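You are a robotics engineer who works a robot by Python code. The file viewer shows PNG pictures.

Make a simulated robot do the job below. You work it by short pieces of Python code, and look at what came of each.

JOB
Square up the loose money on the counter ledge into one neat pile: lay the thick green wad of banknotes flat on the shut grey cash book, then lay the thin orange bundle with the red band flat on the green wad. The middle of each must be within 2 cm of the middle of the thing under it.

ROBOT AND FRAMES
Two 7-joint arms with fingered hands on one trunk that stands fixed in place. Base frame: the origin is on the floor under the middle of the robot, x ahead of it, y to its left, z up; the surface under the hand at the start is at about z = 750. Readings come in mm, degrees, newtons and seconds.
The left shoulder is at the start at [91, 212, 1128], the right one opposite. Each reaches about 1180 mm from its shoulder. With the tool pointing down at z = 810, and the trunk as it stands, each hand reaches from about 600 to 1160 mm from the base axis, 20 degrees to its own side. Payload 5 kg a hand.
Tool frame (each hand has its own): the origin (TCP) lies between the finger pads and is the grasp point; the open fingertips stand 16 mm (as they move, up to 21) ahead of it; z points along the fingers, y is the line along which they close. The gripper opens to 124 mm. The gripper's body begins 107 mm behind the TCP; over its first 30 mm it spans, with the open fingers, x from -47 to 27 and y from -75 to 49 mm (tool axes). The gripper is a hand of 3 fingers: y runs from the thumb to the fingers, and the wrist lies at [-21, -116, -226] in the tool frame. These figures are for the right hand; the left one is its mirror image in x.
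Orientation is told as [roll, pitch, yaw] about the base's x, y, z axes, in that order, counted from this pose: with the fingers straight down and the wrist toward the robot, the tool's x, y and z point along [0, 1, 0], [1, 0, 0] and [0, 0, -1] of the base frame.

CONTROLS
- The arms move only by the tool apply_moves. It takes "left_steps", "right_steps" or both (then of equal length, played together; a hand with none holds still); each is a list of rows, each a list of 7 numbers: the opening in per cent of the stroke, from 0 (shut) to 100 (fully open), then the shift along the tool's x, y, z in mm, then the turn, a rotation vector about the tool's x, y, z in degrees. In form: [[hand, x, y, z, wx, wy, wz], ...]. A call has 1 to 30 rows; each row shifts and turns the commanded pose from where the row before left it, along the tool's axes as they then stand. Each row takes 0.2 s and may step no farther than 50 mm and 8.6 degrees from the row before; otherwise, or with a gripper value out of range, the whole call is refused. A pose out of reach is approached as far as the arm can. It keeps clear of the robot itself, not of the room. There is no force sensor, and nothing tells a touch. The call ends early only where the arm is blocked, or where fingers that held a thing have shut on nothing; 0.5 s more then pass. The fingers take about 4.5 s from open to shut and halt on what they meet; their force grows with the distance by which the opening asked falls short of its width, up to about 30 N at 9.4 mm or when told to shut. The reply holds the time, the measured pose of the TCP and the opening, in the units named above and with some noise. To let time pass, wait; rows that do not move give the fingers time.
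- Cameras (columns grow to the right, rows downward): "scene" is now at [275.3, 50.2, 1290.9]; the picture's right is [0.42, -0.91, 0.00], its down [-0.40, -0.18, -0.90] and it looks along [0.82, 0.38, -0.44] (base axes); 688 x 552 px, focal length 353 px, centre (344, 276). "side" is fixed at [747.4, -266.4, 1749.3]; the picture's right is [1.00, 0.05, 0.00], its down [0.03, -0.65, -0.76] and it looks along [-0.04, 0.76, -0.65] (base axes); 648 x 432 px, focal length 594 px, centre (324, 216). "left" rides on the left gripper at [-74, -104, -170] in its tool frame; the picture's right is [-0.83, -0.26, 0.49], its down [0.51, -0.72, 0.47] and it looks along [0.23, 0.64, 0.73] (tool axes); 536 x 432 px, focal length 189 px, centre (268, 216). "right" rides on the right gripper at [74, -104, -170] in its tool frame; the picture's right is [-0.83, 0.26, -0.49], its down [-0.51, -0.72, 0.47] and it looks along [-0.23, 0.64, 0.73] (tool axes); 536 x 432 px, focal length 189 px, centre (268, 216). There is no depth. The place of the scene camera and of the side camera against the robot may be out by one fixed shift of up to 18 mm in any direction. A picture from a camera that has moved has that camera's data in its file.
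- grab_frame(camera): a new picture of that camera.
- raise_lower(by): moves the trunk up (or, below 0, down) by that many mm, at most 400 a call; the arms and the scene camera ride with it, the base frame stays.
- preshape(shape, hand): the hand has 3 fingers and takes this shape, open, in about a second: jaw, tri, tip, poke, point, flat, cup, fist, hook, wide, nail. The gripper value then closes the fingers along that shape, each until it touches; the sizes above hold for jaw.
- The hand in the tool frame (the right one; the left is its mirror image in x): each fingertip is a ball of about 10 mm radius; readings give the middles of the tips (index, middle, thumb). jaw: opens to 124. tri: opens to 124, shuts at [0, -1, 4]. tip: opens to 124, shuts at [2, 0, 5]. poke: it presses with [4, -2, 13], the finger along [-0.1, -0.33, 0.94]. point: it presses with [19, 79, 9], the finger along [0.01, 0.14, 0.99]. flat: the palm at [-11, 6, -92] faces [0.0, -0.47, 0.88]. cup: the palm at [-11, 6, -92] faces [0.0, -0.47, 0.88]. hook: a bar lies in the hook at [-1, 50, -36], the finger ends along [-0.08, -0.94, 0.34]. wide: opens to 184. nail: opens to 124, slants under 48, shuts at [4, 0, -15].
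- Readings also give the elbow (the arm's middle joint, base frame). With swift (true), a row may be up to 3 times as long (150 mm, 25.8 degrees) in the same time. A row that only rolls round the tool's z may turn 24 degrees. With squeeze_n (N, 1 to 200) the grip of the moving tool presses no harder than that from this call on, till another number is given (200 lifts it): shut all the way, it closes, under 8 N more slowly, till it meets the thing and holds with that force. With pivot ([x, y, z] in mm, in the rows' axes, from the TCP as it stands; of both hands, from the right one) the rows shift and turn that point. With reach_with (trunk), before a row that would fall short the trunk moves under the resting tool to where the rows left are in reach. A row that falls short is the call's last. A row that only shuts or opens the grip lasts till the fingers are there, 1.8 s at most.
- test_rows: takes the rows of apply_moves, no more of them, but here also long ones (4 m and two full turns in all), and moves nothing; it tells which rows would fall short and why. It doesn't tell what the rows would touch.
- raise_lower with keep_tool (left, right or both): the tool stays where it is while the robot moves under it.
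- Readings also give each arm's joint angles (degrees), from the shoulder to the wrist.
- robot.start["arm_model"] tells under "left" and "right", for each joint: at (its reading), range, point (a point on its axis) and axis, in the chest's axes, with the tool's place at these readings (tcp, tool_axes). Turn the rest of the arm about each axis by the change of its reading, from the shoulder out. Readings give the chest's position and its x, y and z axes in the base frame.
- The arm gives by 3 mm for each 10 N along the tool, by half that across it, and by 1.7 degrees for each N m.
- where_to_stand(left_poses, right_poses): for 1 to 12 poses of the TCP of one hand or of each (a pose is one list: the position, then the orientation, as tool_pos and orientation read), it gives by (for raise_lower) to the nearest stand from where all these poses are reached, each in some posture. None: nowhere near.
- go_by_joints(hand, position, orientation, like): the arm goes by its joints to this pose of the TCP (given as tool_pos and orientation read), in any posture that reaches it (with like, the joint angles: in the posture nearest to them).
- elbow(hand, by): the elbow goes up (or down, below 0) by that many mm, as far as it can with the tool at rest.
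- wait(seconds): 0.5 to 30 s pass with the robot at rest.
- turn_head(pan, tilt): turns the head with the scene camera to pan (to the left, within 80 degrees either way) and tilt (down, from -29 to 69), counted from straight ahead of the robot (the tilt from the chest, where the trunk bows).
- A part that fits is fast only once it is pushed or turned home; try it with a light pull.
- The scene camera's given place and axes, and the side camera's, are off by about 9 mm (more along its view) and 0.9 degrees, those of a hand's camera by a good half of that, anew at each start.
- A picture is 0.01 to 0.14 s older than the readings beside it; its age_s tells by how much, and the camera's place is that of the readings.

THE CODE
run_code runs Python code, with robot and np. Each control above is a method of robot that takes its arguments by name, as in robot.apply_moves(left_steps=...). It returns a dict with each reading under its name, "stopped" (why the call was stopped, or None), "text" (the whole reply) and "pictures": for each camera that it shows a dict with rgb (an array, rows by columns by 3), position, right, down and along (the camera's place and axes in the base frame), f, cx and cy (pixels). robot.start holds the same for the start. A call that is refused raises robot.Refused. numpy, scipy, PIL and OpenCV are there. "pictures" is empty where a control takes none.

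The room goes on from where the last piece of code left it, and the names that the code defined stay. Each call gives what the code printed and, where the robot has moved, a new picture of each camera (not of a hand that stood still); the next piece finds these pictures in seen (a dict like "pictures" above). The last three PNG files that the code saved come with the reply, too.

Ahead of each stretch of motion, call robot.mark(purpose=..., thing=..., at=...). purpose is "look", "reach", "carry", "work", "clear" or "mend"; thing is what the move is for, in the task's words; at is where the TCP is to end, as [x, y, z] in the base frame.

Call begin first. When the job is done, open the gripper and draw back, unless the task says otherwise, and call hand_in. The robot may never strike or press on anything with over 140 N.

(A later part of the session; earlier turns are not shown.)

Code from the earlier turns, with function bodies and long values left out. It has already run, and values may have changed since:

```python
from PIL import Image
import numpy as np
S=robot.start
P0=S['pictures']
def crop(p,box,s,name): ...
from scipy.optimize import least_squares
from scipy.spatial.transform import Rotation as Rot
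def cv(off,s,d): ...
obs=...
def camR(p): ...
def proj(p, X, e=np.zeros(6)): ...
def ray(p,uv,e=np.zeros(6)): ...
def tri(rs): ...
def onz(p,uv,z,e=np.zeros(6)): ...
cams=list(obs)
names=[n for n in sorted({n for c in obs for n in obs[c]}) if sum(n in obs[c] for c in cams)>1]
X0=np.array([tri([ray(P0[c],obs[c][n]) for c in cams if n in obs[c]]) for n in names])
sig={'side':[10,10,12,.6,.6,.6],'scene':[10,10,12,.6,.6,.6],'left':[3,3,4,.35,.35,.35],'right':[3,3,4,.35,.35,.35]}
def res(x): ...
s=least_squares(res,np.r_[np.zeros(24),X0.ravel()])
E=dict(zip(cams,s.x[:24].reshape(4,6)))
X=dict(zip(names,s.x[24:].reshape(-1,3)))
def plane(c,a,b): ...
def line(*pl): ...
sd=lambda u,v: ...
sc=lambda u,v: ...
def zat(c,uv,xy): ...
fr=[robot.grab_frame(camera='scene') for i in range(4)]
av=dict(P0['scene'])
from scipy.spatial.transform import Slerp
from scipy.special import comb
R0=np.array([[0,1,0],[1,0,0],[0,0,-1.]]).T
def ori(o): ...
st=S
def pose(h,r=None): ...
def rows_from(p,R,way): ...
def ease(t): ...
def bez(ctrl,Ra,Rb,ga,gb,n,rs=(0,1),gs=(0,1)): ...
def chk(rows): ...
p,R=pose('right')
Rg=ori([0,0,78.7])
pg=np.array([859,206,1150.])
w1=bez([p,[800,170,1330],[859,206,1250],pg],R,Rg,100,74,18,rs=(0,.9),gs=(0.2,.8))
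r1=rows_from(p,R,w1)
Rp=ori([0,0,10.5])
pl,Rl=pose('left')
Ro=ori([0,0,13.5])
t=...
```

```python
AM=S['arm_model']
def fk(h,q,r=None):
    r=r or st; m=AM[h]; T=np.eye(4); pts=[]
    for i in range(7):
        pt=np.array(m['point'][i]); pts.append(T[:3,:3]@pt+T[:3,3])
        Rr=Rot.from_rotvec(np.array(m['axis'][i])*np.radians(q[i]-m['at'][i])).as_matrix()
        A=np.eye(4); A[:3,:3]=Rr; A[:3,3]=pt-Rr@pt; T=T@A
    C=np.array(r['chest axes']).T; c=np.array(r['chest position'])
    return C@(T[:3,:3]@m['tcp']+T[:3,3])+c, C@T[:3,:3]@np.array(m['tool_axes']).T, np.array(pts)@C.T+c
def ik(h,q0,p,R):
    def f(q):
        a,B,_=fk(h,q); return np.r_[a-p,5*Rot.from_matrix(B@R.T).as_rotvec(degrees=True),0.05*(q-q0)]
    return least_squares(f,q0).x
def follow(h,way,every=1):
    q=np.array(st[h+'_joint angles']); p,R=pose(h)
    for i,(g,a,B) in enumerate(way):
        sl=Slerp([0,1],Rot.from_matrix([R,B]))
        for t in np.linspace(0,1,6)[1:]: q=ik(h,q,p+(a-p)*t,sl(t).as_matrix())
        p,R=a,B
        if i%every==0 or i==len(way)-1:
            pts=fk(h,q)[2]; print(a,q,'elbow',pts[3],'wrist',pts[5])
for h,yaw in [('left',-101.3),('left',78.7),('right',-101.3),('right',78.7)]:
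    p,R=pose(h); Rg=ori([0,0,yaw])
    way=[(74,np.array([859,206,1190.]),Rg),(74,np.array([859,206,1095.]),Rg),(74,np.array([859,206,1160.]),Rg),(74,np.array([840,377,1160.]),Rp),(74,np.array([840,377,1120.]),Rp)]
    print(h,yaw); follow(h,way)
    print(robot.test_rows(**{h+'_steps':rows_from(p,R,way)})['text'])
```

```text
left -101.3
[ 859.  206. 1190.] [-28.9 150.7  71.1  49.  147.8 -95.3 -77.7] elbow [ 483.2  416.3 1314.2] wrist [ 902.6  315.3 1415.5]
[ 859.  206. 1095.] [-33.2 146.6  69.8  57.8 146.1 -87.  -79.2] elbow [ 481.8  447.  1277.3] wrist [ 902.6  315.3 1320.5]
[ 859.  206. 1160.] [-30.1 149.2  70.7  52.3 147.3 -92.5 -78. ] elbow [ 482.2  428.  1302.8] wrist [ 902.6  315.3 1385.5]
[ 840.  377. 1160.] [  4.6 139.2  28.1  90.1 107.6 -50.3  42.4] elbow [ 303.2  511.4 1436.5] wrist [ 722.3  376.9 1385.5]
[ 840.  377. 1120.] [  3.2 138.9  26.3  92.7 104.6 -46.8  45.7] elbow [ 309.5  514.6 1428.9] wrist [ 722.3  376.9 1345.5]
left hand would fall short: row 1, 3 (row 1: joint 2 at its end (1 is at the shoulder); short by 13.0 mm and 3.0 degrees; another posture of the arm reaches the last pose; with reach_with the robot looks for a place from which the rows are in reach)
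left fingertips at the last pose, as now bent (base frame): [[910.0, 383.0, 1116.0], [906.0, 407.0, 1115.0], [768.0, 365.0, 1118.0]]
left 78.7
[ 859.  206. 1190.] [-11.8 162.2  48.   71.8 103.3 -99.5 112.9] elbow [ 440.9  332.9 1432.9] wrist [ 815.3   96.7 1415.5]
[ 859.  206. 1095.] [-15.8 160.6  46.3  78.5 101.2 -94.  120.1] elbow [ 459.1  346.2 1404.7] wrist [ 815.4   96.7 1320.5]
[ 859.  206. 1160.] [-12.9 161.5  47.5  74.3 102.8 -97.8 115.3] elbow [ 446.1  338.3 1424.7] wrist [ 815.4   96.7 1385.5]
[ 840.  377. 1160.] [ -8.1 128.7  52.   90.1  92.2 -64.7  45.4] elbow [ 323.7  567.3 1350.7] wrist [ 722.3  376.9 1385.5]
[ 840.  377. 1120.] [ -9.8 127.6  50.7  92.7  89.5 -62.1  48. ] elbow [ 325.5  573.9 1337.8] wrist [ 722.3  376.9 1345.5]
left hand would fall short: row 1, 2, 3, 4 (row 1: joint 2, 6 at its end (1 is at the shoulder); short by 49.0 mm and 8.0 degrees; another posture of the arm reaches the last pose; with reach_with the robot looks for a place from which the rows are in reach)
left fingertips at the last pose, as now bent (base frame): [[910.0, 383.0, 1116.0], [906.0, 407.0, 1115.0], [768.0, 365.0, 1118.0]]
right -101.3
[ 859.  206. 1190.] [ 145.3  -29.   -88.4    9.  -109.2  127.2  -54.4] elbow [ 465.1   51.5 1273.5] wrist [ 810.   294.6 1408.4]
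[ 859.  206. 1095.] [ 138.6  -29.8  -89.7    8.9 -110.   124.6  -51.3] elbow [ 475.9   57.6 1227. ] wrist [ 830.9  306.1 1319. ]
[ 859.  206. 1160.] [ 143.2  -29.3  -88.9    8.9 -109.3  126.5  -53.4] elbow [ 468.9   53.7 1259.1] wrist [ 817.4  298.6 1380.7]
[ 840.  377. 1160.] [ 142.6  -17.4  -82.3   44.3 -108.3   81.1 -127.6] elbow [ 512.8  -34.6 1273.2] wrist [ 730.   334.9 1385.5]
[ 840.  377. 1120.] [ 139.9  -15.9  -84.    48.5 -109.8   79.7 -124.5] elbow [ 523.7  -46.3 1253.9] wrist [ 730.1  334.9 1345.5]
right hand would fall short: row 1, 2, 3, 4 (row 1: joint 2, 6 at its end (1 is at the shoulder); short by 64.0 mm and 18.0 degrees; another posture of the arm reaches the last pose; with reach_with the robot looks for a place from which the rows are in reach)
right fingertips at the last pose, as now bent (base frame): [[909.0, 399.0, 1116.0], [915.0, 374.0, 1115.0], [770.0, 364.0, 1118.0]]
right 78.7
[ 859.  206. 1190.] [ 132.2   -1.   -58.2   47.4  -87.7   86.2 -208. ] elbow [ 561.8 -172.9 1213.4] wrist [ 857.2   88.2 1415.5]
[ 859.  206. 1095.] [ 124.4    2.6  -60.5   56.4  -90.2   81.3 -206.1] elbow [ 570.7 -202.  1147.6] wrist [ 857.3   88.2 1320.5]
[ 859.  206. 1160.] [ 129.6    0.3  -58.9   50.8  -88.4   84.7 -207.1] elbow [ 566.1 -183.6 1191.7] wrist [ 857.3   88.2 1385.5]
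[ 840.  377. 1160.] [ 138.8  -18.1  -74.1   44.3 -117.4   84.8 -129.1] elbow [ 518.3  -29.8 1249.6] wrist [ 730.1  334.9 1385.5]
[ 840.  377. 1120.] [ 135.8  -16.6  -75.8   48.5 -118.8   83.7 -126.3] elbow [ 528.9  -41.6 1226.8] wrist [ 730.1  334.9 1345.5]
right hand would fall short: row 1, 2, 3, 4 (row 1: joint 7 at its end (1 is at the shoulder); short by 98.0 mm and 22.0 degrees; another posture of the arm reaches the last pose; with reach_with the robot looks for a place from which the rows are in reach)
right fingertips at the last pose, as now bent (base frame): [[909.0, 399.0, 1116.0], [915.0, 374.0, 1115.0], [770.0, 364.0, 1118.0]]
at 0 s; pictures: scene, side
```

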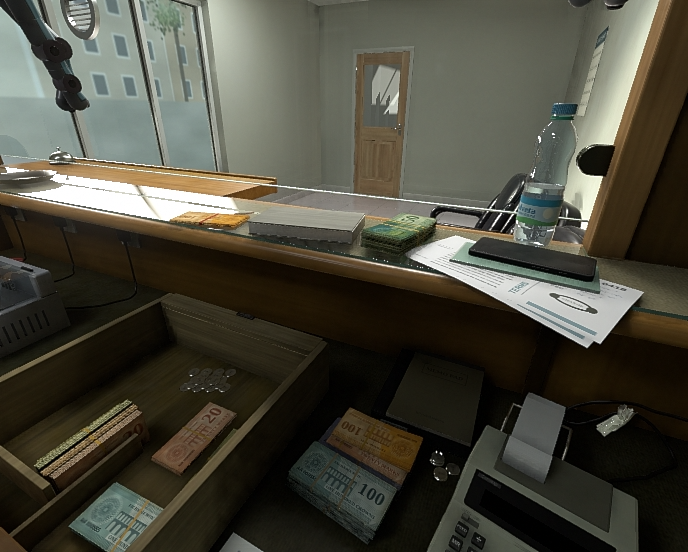

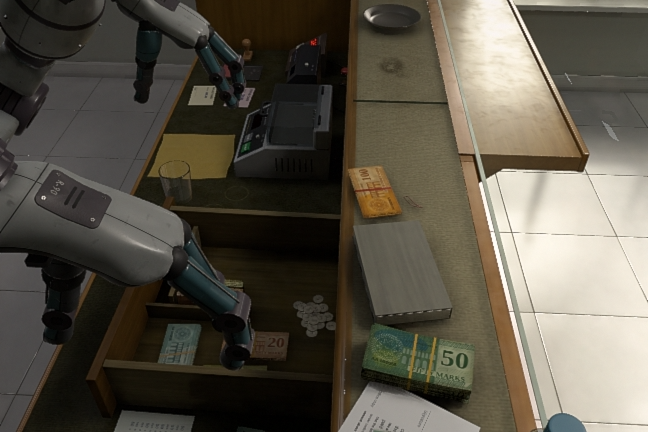

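```python
def lean(R,a): return R@Rot.from_rotvec([0,a,0],degrees=True).as_matrix()
p,R=pose('left')
for a in (0,6,10):
    Rg=lean(ori([0,0,-101.3]),a); Rp=lean(ori([0,0,10.5]),a)
    w1=bez([p,[780,290,1270],[859,206,1230],[859,206,1145]],R,Rg,100,76,22,rs=(0,.95),gs=(0.2,.8))
    way=w1+[(74,np.array([859,206,1095.]),Rg),(74,np.array([859,206,1145.]),Rg),(74,np.array([840,377,1150.]),Rp),(74,np.array([840,377,1120.]),Rp),(74,np.array([840,377,1170.]),Rp),(70,np.array([805,583,1150.]),Ro),(70,np.array([805,583,1090.]),Ro)]
    chk(rows_from(p,R,w1))
    print(a,Rg[:,2]*100); follow('left',way,4)
    print(robot.test_rows(left_steps=rows_from(p,R,way))['text'])
```

```text
22 rows max 36.4 7.3
0 [   0.    0. -100.]
[ 508.1  531.7 1289.2] [  33.2   94.9   50.8  108.2   98.1 -100.7   21.9] elbow [ 115.2  686.2 1195.4] wrist [ 392.6  554.4 1514.7]
[ 558.1  487.  1285.2] [ 26.8 100.9  49.2 104.9 107.  -89.6  11.4] elbow [ 129.5  676.6 1240.3] wrist [ 451.5  536.9 1510.7]
[ 650.6  403.5 1274.7] [ 10.7 113.7  51.7  95.3 125.  -76.3 -14. ] elbow [ 198.3  638.6 1318.6] wrist [ 575.9  494.5 1500.2]
[ 755.3  306.8 1252.7] [ -9.2 129.7  60.5  77.8 142.  -77.7 -45.2] elbow [ 330.5  559.8 1355.3] wrist [ 733.4  422.4 1478.1]
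[ 838.1  227.2 1206. ] [-23.7 145.1  66.8  57.9 148.9 -88.2 -69.3] elbow [ 447.2  458.3 1334.5] wrist [ 863.6  342.1 1431.5]
[ 859.   206.  1148.2] [-29.6 148.9  68.   53.5 149.  -90.9 -79.1] elbow [ 480.3  430.1 1304.5] wrist [ 902.6  315.4 1373.7]
[ 840.  377. 1150.] [  7.1 144.2  19.9  90.8 114.4 -43.7  40.3] elbow [ 301.   481.4 1464.3] wrist [ 722.3  376.9 1375.5]
[ 805.  583. 1090.] [  9.3 128.3  12.7  85.7 110.7 -43.3  26.1] elbow [ 250.3  582.2 1387.6] wrist [ 687.5  576.8 1315.5]
left hand would fall short: row 20, 21, 22 (row 20: joint 2 at its end (1 is at the shoulder); short by 15.0 mm and 2.0 degrees; another posture of the arm reaches the last pose; with reach_with the robot looks for a place from which the rows are in reach)
left fingertips at the last pose, as now bent (base frame): [[875.0, 592.0, 1087.0], [869.0, 617.0, 1086.0], [734.0, 568.0, 1089.0]]
22 rows max 36.4 7.3
6 [ 10.3  -2.  -99.5]
[ 508.1  531.7 1289.2] [  33.2   94.9   50.8  108.2   98.1 -100.7   21.9] elbow [ 115.2  686.2 1195.2] wrist [ 392.5  554.3 1514.7]
[ 558.1  487.  1285.2] [ 27.1 100.5  49.2 105.5 106.2 -89.3  11.4] elbow [ 128.6  677.2 1237.8] wrist [ 448.2  534.9 1509.6]
[ 650.6  403.5 1274.7] [ 11.7 112.8  51.5  97.  123.  -74.8 -13.9] elbow [ 192.4  642.1 1313.9] wrist [ 566.   491.1 1498.1]
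[ 755.3  306.8 1252.7] [ -7.8 128.   60.3  81.2 139.8 -73.9 -45.8] elbow [ 317.7  569.9 1352.7] wrist [ 716.2  420.9 1476.6]
[ 838.1  227.2 1206. ] [-22.3 142.1  67.   63.5 147.  -82.3 -70.5] elbow [ 430.6  479.4 1336. ] wrist [ 841.7  344.6 1431.6]
[ 859.   206.  1148.2] [-28.1 145.4  68.3  60.  147.3 -84.2 -80.5] elbow [ 463.   455.9 1307.9] wrist [ 879.4  320.  1374.7]
[ 840.  377. 1150.] [  6.7 146.8  19.9  90.9 110.4 -46.2  41.9] elbow [ 308.5  463.7 1473.2] wrist [ 726.6  353.7 1376.5]
[ 805.  583. 1090.] [  9.  127.5  13.9  85.7 109.4 -44.2  26.6] elbow [ 249.6  586.2 1382.3] wrist [ 687.5  576.8 1315.5]
every row is in reach
left fingertips at the last pose, as now bent (base frame): [[875.0, 592.0, 1087.0], [869.0, 617.0, 1086.0], [734.0, 568.0, 1089.0]]
22 rows max 36.4 7.3
10 [ 17.   -3.4 -98.5]
[ 508.1  531.7 1289.2] [  33.2   94.9   50.8  108.2   98.1 -100.7   21.9] elbow [ 115.2  686.2 1195.2] wrist [ 392.4  554.2 1514.6]
[ 558.1  487.  1285.2] [ 27.3 100.3  49.3 105.9 105.7 -89.1  11.5] elbow [ 128.   677.7 1236.1] wrist [ 446.   533.4 1508.8]
[ 650.6  403.5 1274.7] [ 12.4 112.1  51.4  98.2 121.6 -73.7 -13.7] elbow [ 188.6  644.5 1310.6] wrist [ 559.4  488.7 1496.4]
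[ 755.3  306.8 1252.7] [ -6.9 126.8  60.1  83.4 138.2 -71.3 -46.1] elbow [ 309.3  576.4 1350.4] wrist [ 704.7  419.9 1474.8]
[ 838.1  227.2 1206. ] [-21.4 140.2  67.1  67.  145.7 -78.4 -71.3] elbow [ 419.8  492.7 1335.9] wrist [ 827.1  346.3 1430.5]
[ 859.   206.  1148.2] [-27.3 143.2  68.5  64.  146.1 -79.9 -81.5] elbow [ 451.7  471.8 1308.6] wrist [ 863.9  323.1 1374. ]
[ 840.  377. 1150.] [  6.4 148.3  20.1  91.1 107.7 -48.   42.9] elbow [ 313.8  452.9 1477.5] wrist [ 729.5  338.1 1375.8]
[ 805.  583. 1090.] [  8.7 126.8  15.   85.7 108.4 -44.9  26.9] elbow [ 249.   589.3 1378.1] wrist [ 687.5  576.8 1315.5]
every row is in reach
left fingertips at the last pose, as now bent (base frame): [[875.0, 592.0, 1086.0], [869.0, 617.0, 1085.0], [734.0, 568.0, 1088.0]]
at 0 s; pictures: scene, side
```

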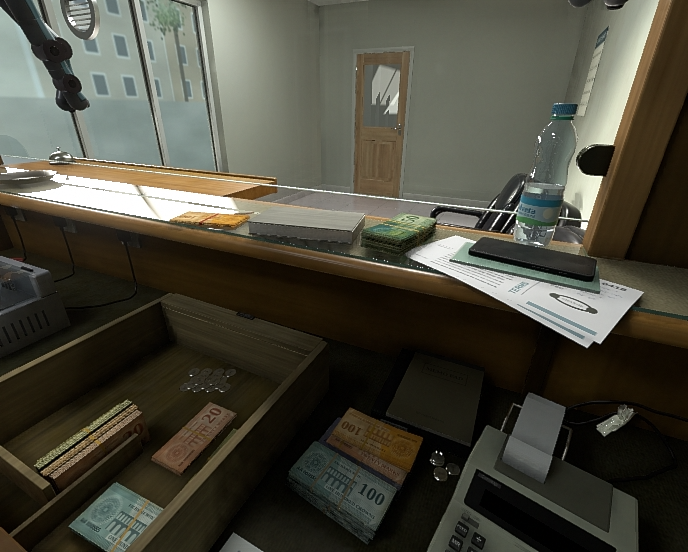

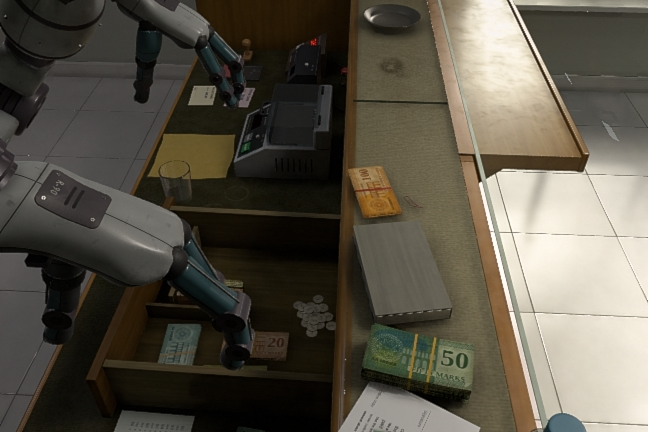

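```python
p,R=pose('left')
Rg=lean(ori([0,0,-101.3]),7); Rp=lean(ori([0,0,10.5]),7)
w1=bez([p,[780,290,1270],[859,206,1230],[859,206,1148]],R,Rg,100,76,22,rs=(0,.95),gs=(0.2,.8))
cmd=[p,R]
def go(way,**k):
    global st,cmd
    rows=rows_from(cmd[0],cmd[1],way); chk(rows)
    st=robot.apply_moves(left_steps=rows,**k); cmd=[way[-1][1],way[-1][2]]
    print('\n'.join(l for l in st['text'].split('\n') if not l.startswith('right'))); print('stopped',st['stopped'])
    return st
robot.mark(purpose='reach',thing='thick green wad of banknotes',at=[859,206,1103])
go(w1)
print(Rot.from_matrix(Rg@R0.T).as_euler('xyz',degrees=True))
```

```text
22 rows max 36.2 7.3
t: 4.8
left_tool_pos: [859.4, 206.8, 1147.2]
left_orientation: [6.9, -0.1, -101.0]
left_opening: 94.7
left_shape: jaw
left_fingertips: [[-7.8, 57.0, 5.4], [15.6, 56.9, 4.6], [0.1, -58.0, 4.6]]
left_joint angles: [-33.1, 143.5, 78.9, 61.1, 139.3, -85.8, -76.9]
left_elbow: [468.1, 466.6, 1278.4]
left joints allow a turn about the tool's z of: [10.0, -160.0]
trunk travel left (down, up): [-318.0, 245.0]
chest position: [74.7, -0.4, 1138.6]
chest axes: [[0.8285, 0.0, -0.56], [0.0001, 1.0, 0.0], [0.56, 0.0, 0.8285]]
head pan, tilt: [24.8, 25.9]
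stopped None
[   7.     0.  -101.3]
at 5 s; pictures: scene, left, side
```

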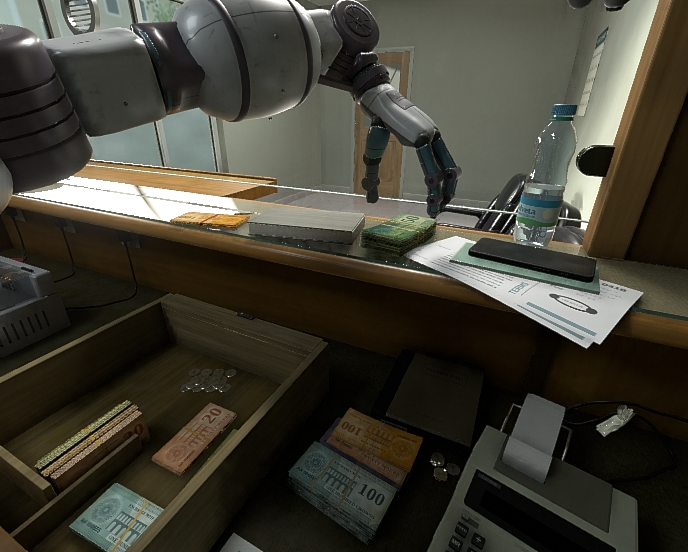

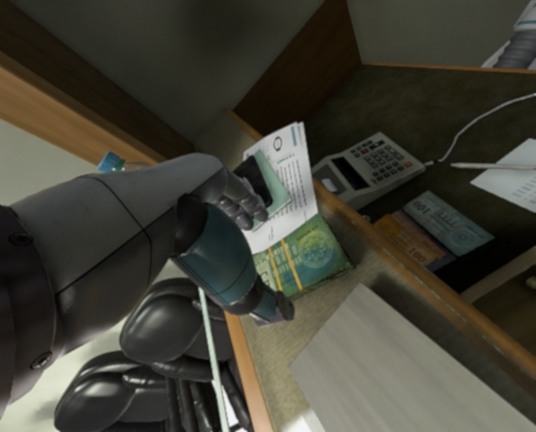

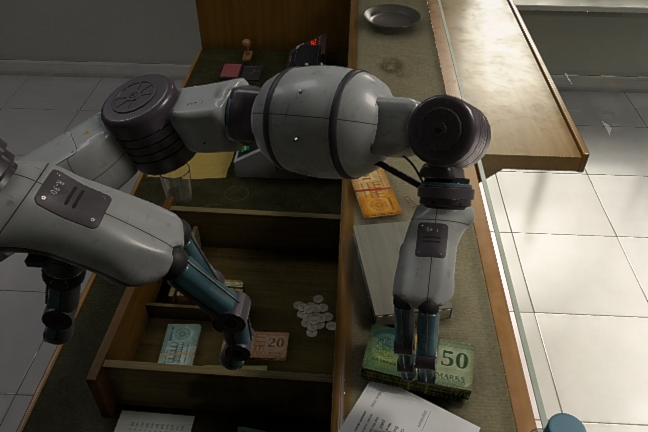

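```python
from PIL import ImageDraw
P1=dict(seen); st1=st
def tips(r,h='left'):
    p,R=pose(h,r); return np.array(r[h+'_fingertips'])@R.T+p
def over(p,e,box,s,name,pts=(),balls=(),gam=1.0):
    a=(255*(p['rgb']/255.)**gam).astype(np.uint8)
    im=Image.fromarray(a).crop(box); im=im.resize((im.width*s,im.height*s),Image.BICUBIC); d=ImageDraw.Draw(im)
    for x in pts:
        u=(proj(p,x,e)-box[:2])*s; d.ellipse([u[0]-3,u[1]-3,u[0]+3,u[1]+3],fill='red')
    for x in balls:
        u=(proj(p,x,e)-box[:2])*s; r=10*p['f']/((x-p['position'])@p['along'])*s; d.ellipse([u[0]-r,u[1]-r,u[0]+r,u[1]+r],outline='yellow')
    im.save(name)
pts=[X[k] for k in X if k[0] in 'bg']
print(tips(st))
over(P1['left'],E['left'],(220,180,400,400),6,'a.png',pts,tips(st),.7)
over(P1['scene'],E['scene'],(340,160,470,265),10,'b.png',pts,tips(st),.7)
over(P1['side'],E['side'],(350,295,490,410),9,'c.png',pts,tips(st),.7)
```

```text
[[ 841.6  152.2 1141. ]
 [ 864.3  147.9 1144.6]
 [ 871.1  263.6 1142.5]]
at 5 s; pictures: a.png, b.png, c.png
```

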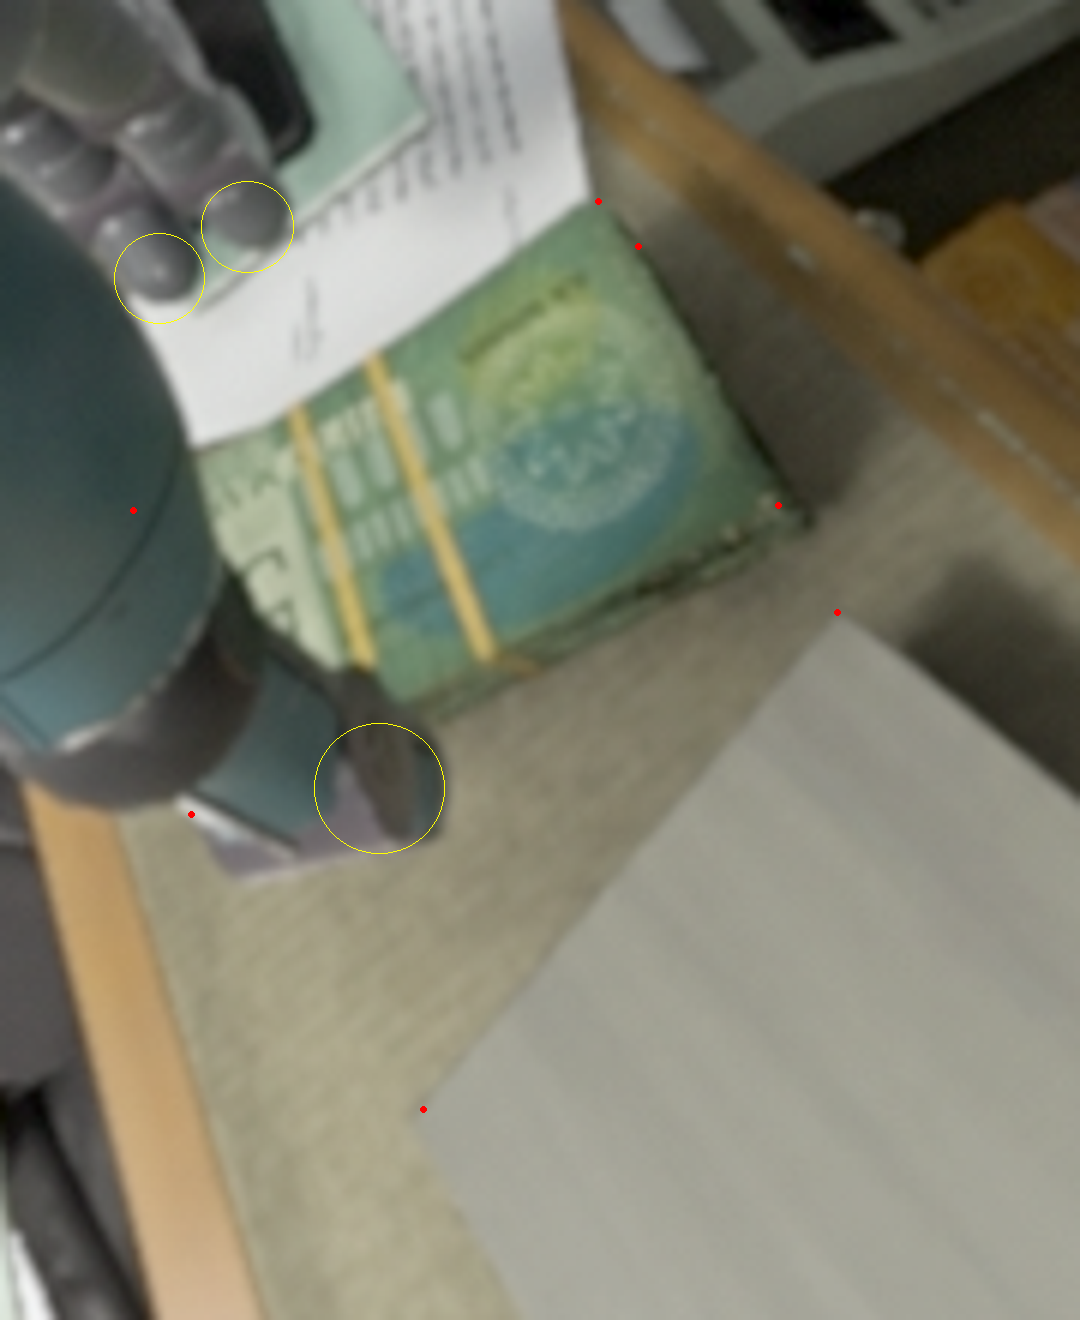

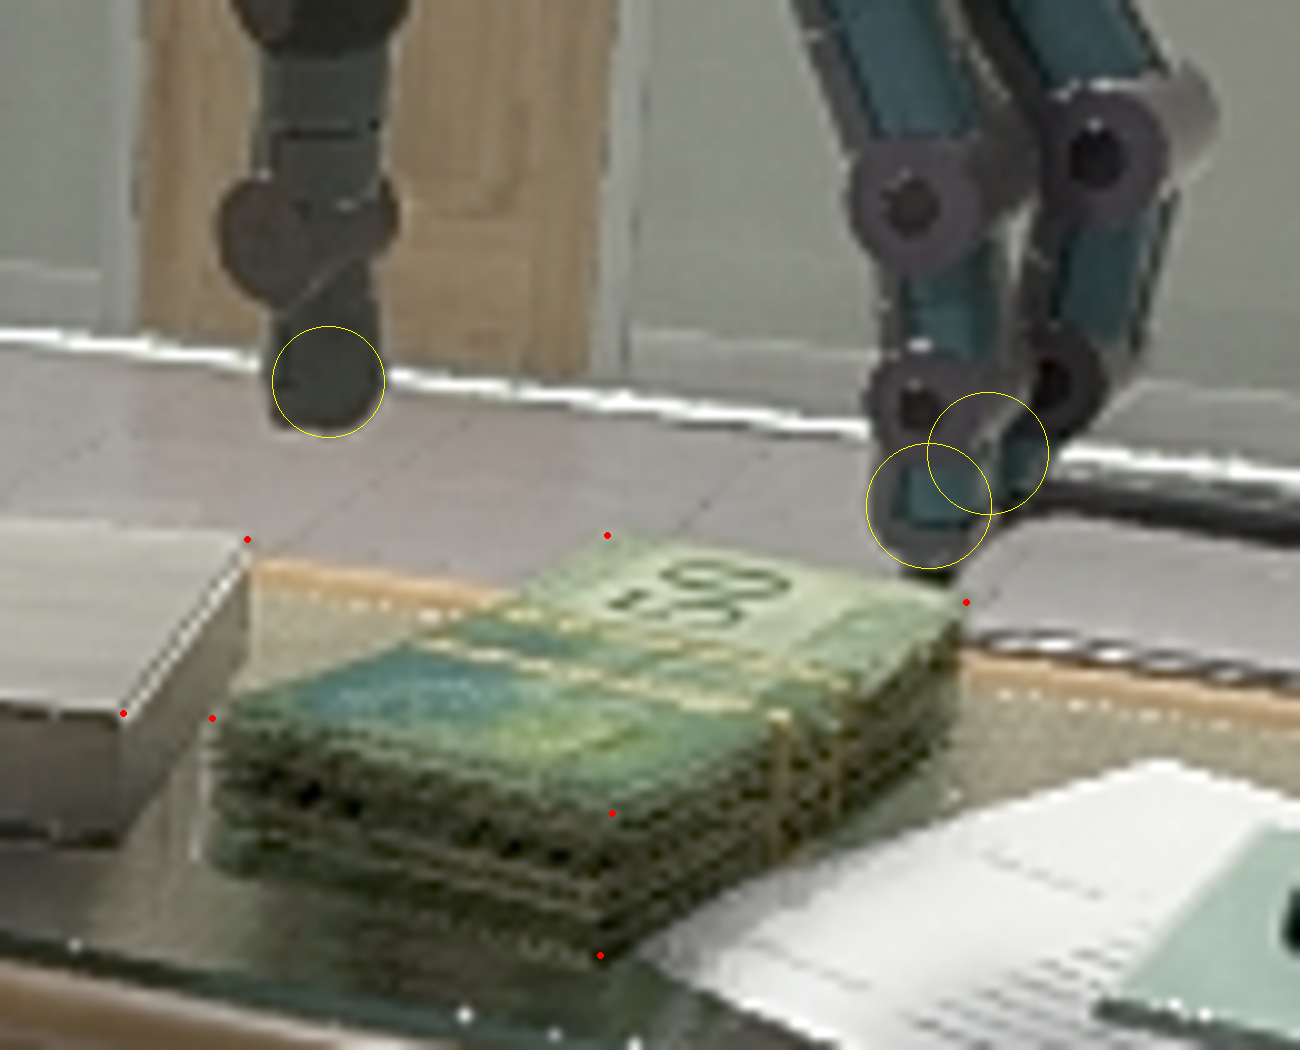

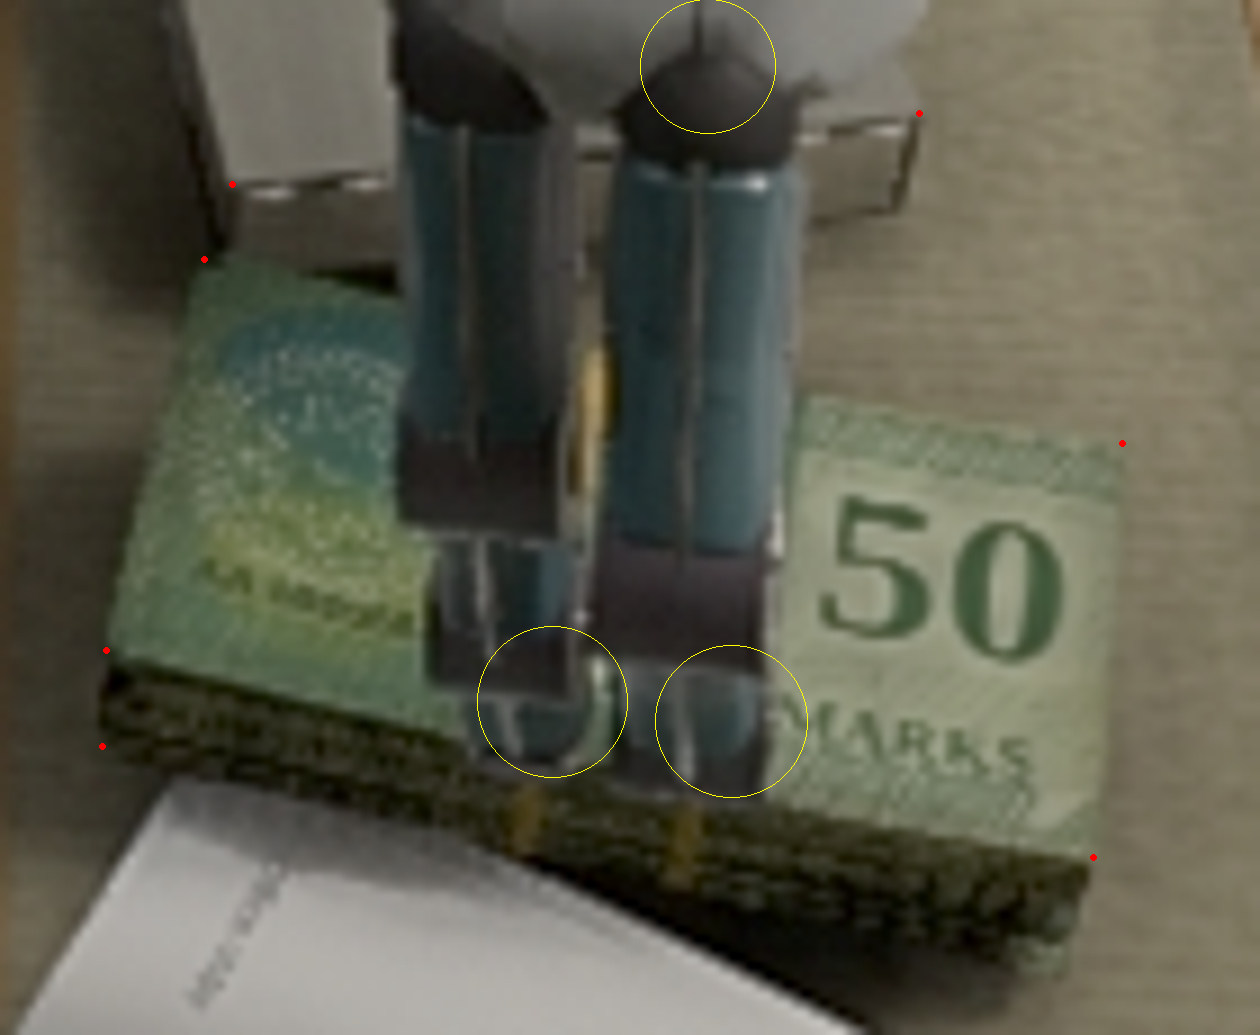

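```python
pg=np.array([861,205.5,1098.5])
w=bez([cmd[0],pg],Rg,Rg,76,76,5)
w+=[(45,pg,Rg)]
go(w,squeeze_n=20)
st_g=st
```

```text
6 rows max 14.7 0.0
t: 7.6
left_tool_pos: [858.9, 206.2, 1098.9]
left_orientation: [6.9, -0.1, -101.0]
left_opening: 64.0
left_shape: jaw
left_fingertips: [[-8.5, 42.8, 5.0], [16.4, 42.7, 4.8], [-0.4, -43.1, 4.0]]
left_joint angles: [-35.8, 141.8, 78.1, 64.6, 138.4, -82.0, -78.0]
left_elbow: [465.3, 482.0, 1257.0]
left joints allow a turn about the tool's z of: [10.0, -170.0]
trunk travel left (down, up): [-318.0, 245.0]
chest position: [74.7, -0.5, 1138.6]
chest axes: [[0.8284, 0.0001, -0.5601], [0.0, 1.0, 0.0001], [0.5601, -0.0001, 0.8284]]
head pan, tilt: [24.8, 25.9]
stopped None
at 8 s; pictures: scene, left, side
```

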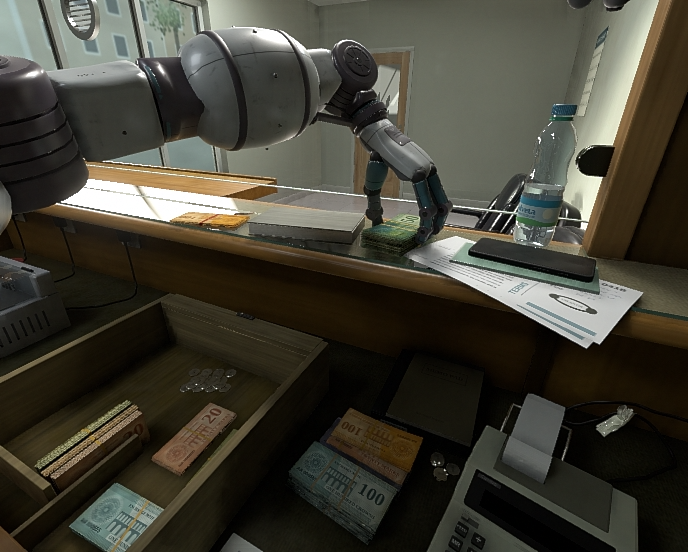

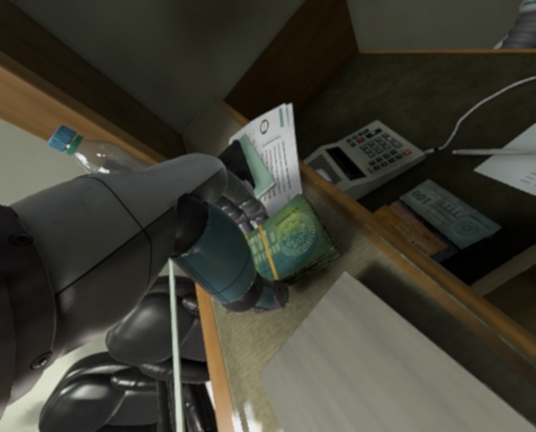

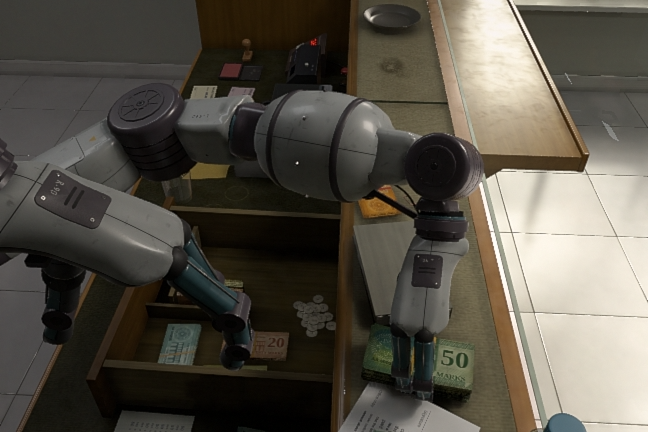

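```python
P2=dict(seen)
print(tips(st))
over(P2['left'],E['left'],(220,180,400,400),6,'a.png',pts,tips(st),.7)
over(P2['scene'],E['scene'],(340,160,470,265),10,'b.png',pts,tips(st),.7)
over(P2['side'],E['side'],(350,295,490,410),9,'c.png',pts,tips(st),.7)
```

```text
[[ 843.   165.7 1093. ]
 [ 867.3  161.1 1096.2]
 [ 867.2  248.5 1094.8]]
at 8 s; pictures: a.png, b.png, c.png
```

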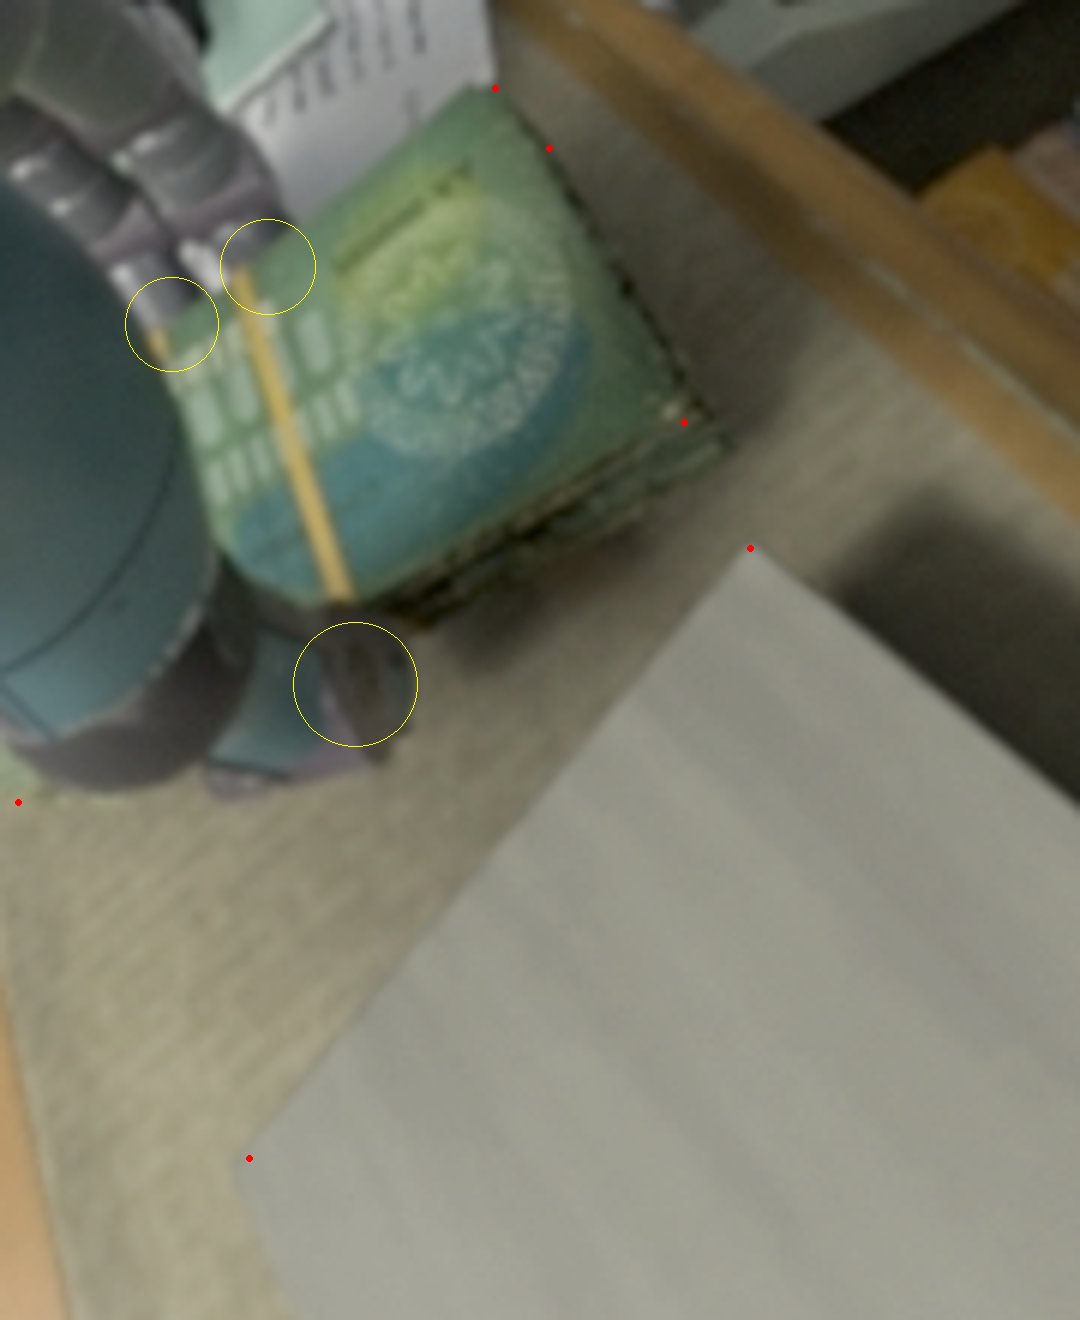

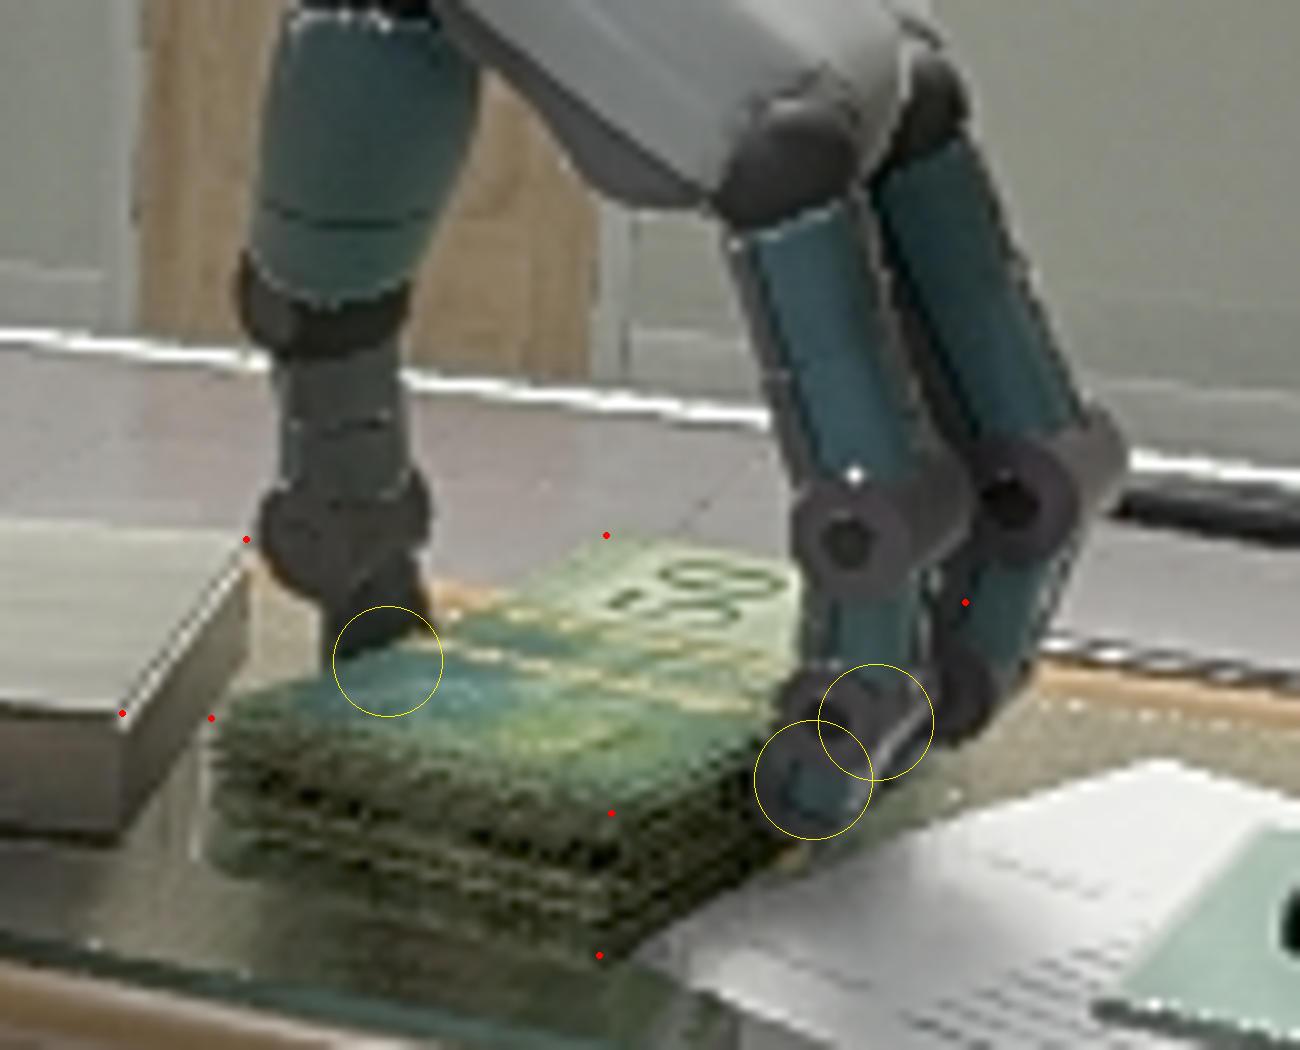

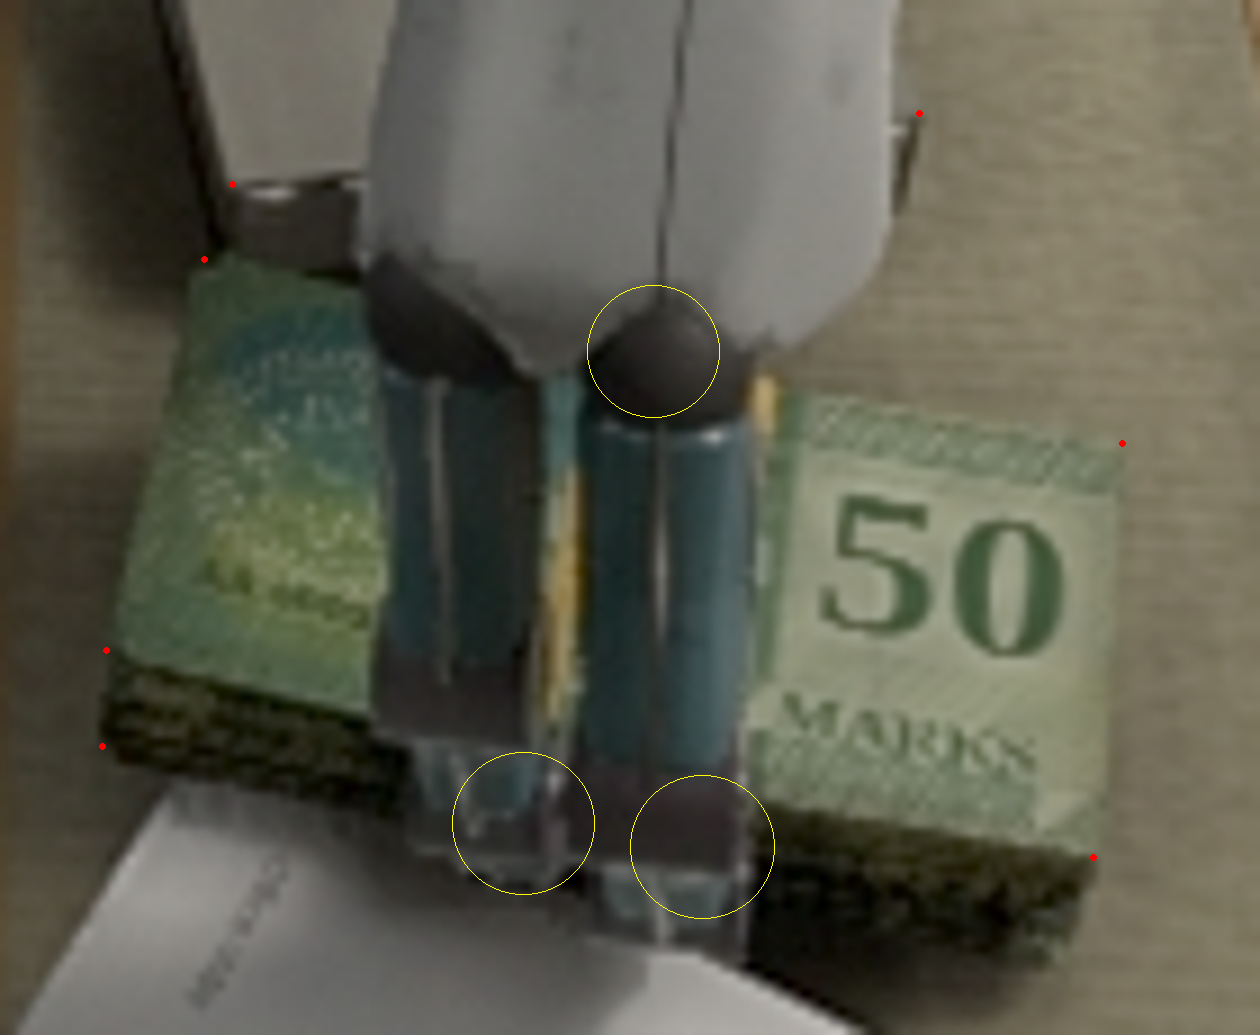

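```python
robot.mark(purpose='carry',thing='thick green wad of banknotes',at=[842,376,1122])
pb=np.array([843,375.5,1138])
w=bez([pg,pg+[0,0,65],pg+[-3,5,80],[843,375.5,1170],[843,375.5,1168],pb],Rg,Rp,45,45,28,rs=(.2,.95))
rows=rows_from(cmd[0],cmd[1],w); chk(rows)
print(np.array([a[1] for a in w[:12]]))
t=robot.test_rows(left_steps=rows)['text']; print(t)
if t.startswith('every'): go(w)
```

```text
28 rows max 12.4 8.0
[[ 861.   205.5 1099.4]
 [ 861.   205.5 1101.9]
 [ 861.   205.5 1105.9]
 [ 860.9  205.7 1111.3]
 [ 860.8  206.1 1117.9]
 [ 860.6  207.2 1125.7]
 [ 860.3  209.6 1134.2]
 [ 859.6  214.1 1142.7]
 [ 858.7  221.2 1150.3]
 [ 857.6  230.5 1156.2]
 [ 856.4  241.2 1160.5]
 [ 855.2  252.6 1163.6]]
every row is in reach
left fingertips at the last pose, as now bent (base frame): [[886.0, 377.0, 1132.0], [881.0, 401.0, 1135.0], [799.0, 370.0, 1134.0]]
28 rows max 12.4 8.0
t: 13.5
left_tool_pos: [840.2, 376.3, 1139.1]
left_orientation: [7.3, 0.0, 10.3]
left_opening: 63.4
left_shape: jaw
left_fingertips: [[-8.1, 42.3, 5.6], [14.8, 42.2, 4.3], [-0.6, -43.1, 3.3]]
left_joint angles: [-4.6, 133.9, 43.1, 91.4, 91.3, -62.4, 46.6]
left_elbow: [330.1, 541.1, 1382.1]
left joints allow a turn about the tool's z of: [120.0, -80.0]
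trunk travel left (down, up): [-318.0, 245.0]
chest position: [75.0, 1.2, 1137.4]
chest axes: [[0.8276, 0.0, -0.5613], [0.0, 1.0, 0.0], [0.5613, 0.0, 0.8276]]
head pan, tilt: [24.8, 25.9]
stopped None
at 14 s; pictures: scene, left, side
```

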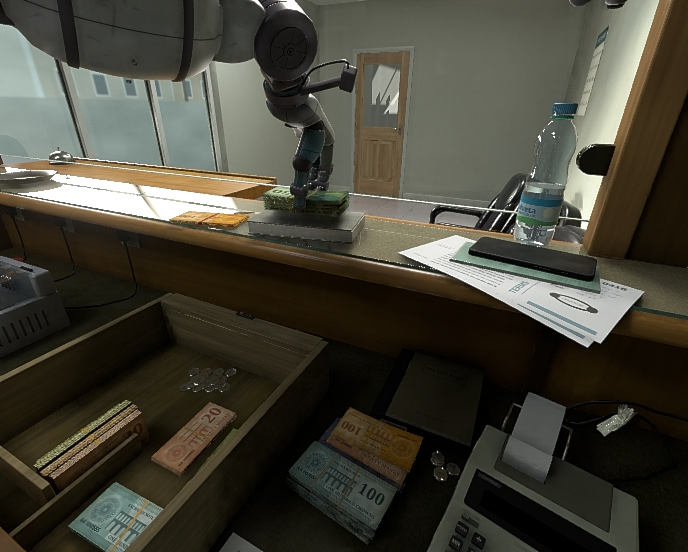

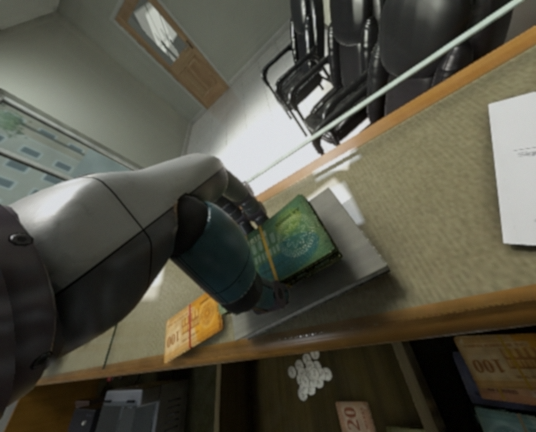

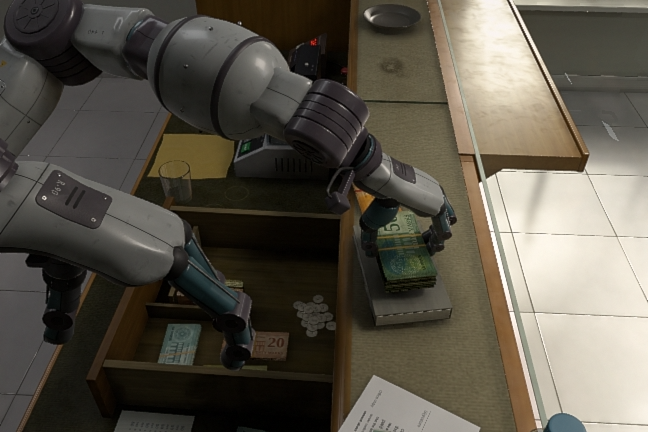

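```python
P3=dict(seen); st3=st
pa,Ra=pose('left',st_g); pc,Rc=pose('left')
gw=[pc+Rc@Ra.T@(X['g'+k]-pa) for k in ['NL','FL','FR','NR']]
print(np.array(gw),np.mean(gw,0))
pts2=gw+[a-[0,0,26] for a in gw]+[X[k] for k in X if k[0] in 'bo']
over(P3['left'],E['left'],(150,170,400,380),6,'a.png',pts2,tips(st),.7)
over(P3['scene'],E['scene'],(240,160,380,255),10,'b.png',pts2,tips(st),.7)
over(P3['side'],E['side'],(340,190,470,335),9,'c.png',pts2,tips(st),.7)
```

```text
[[ 816.4  302.5 1143.6]
 [ 792.8  437.6 1144.4]
 [ 863.9  450.4 1144.3]
 [ 888.2  314.8 1143.2]] [ 840.3  376.3 1143.9]
at 14 s; pictures: a.png, b.png, c.png
```

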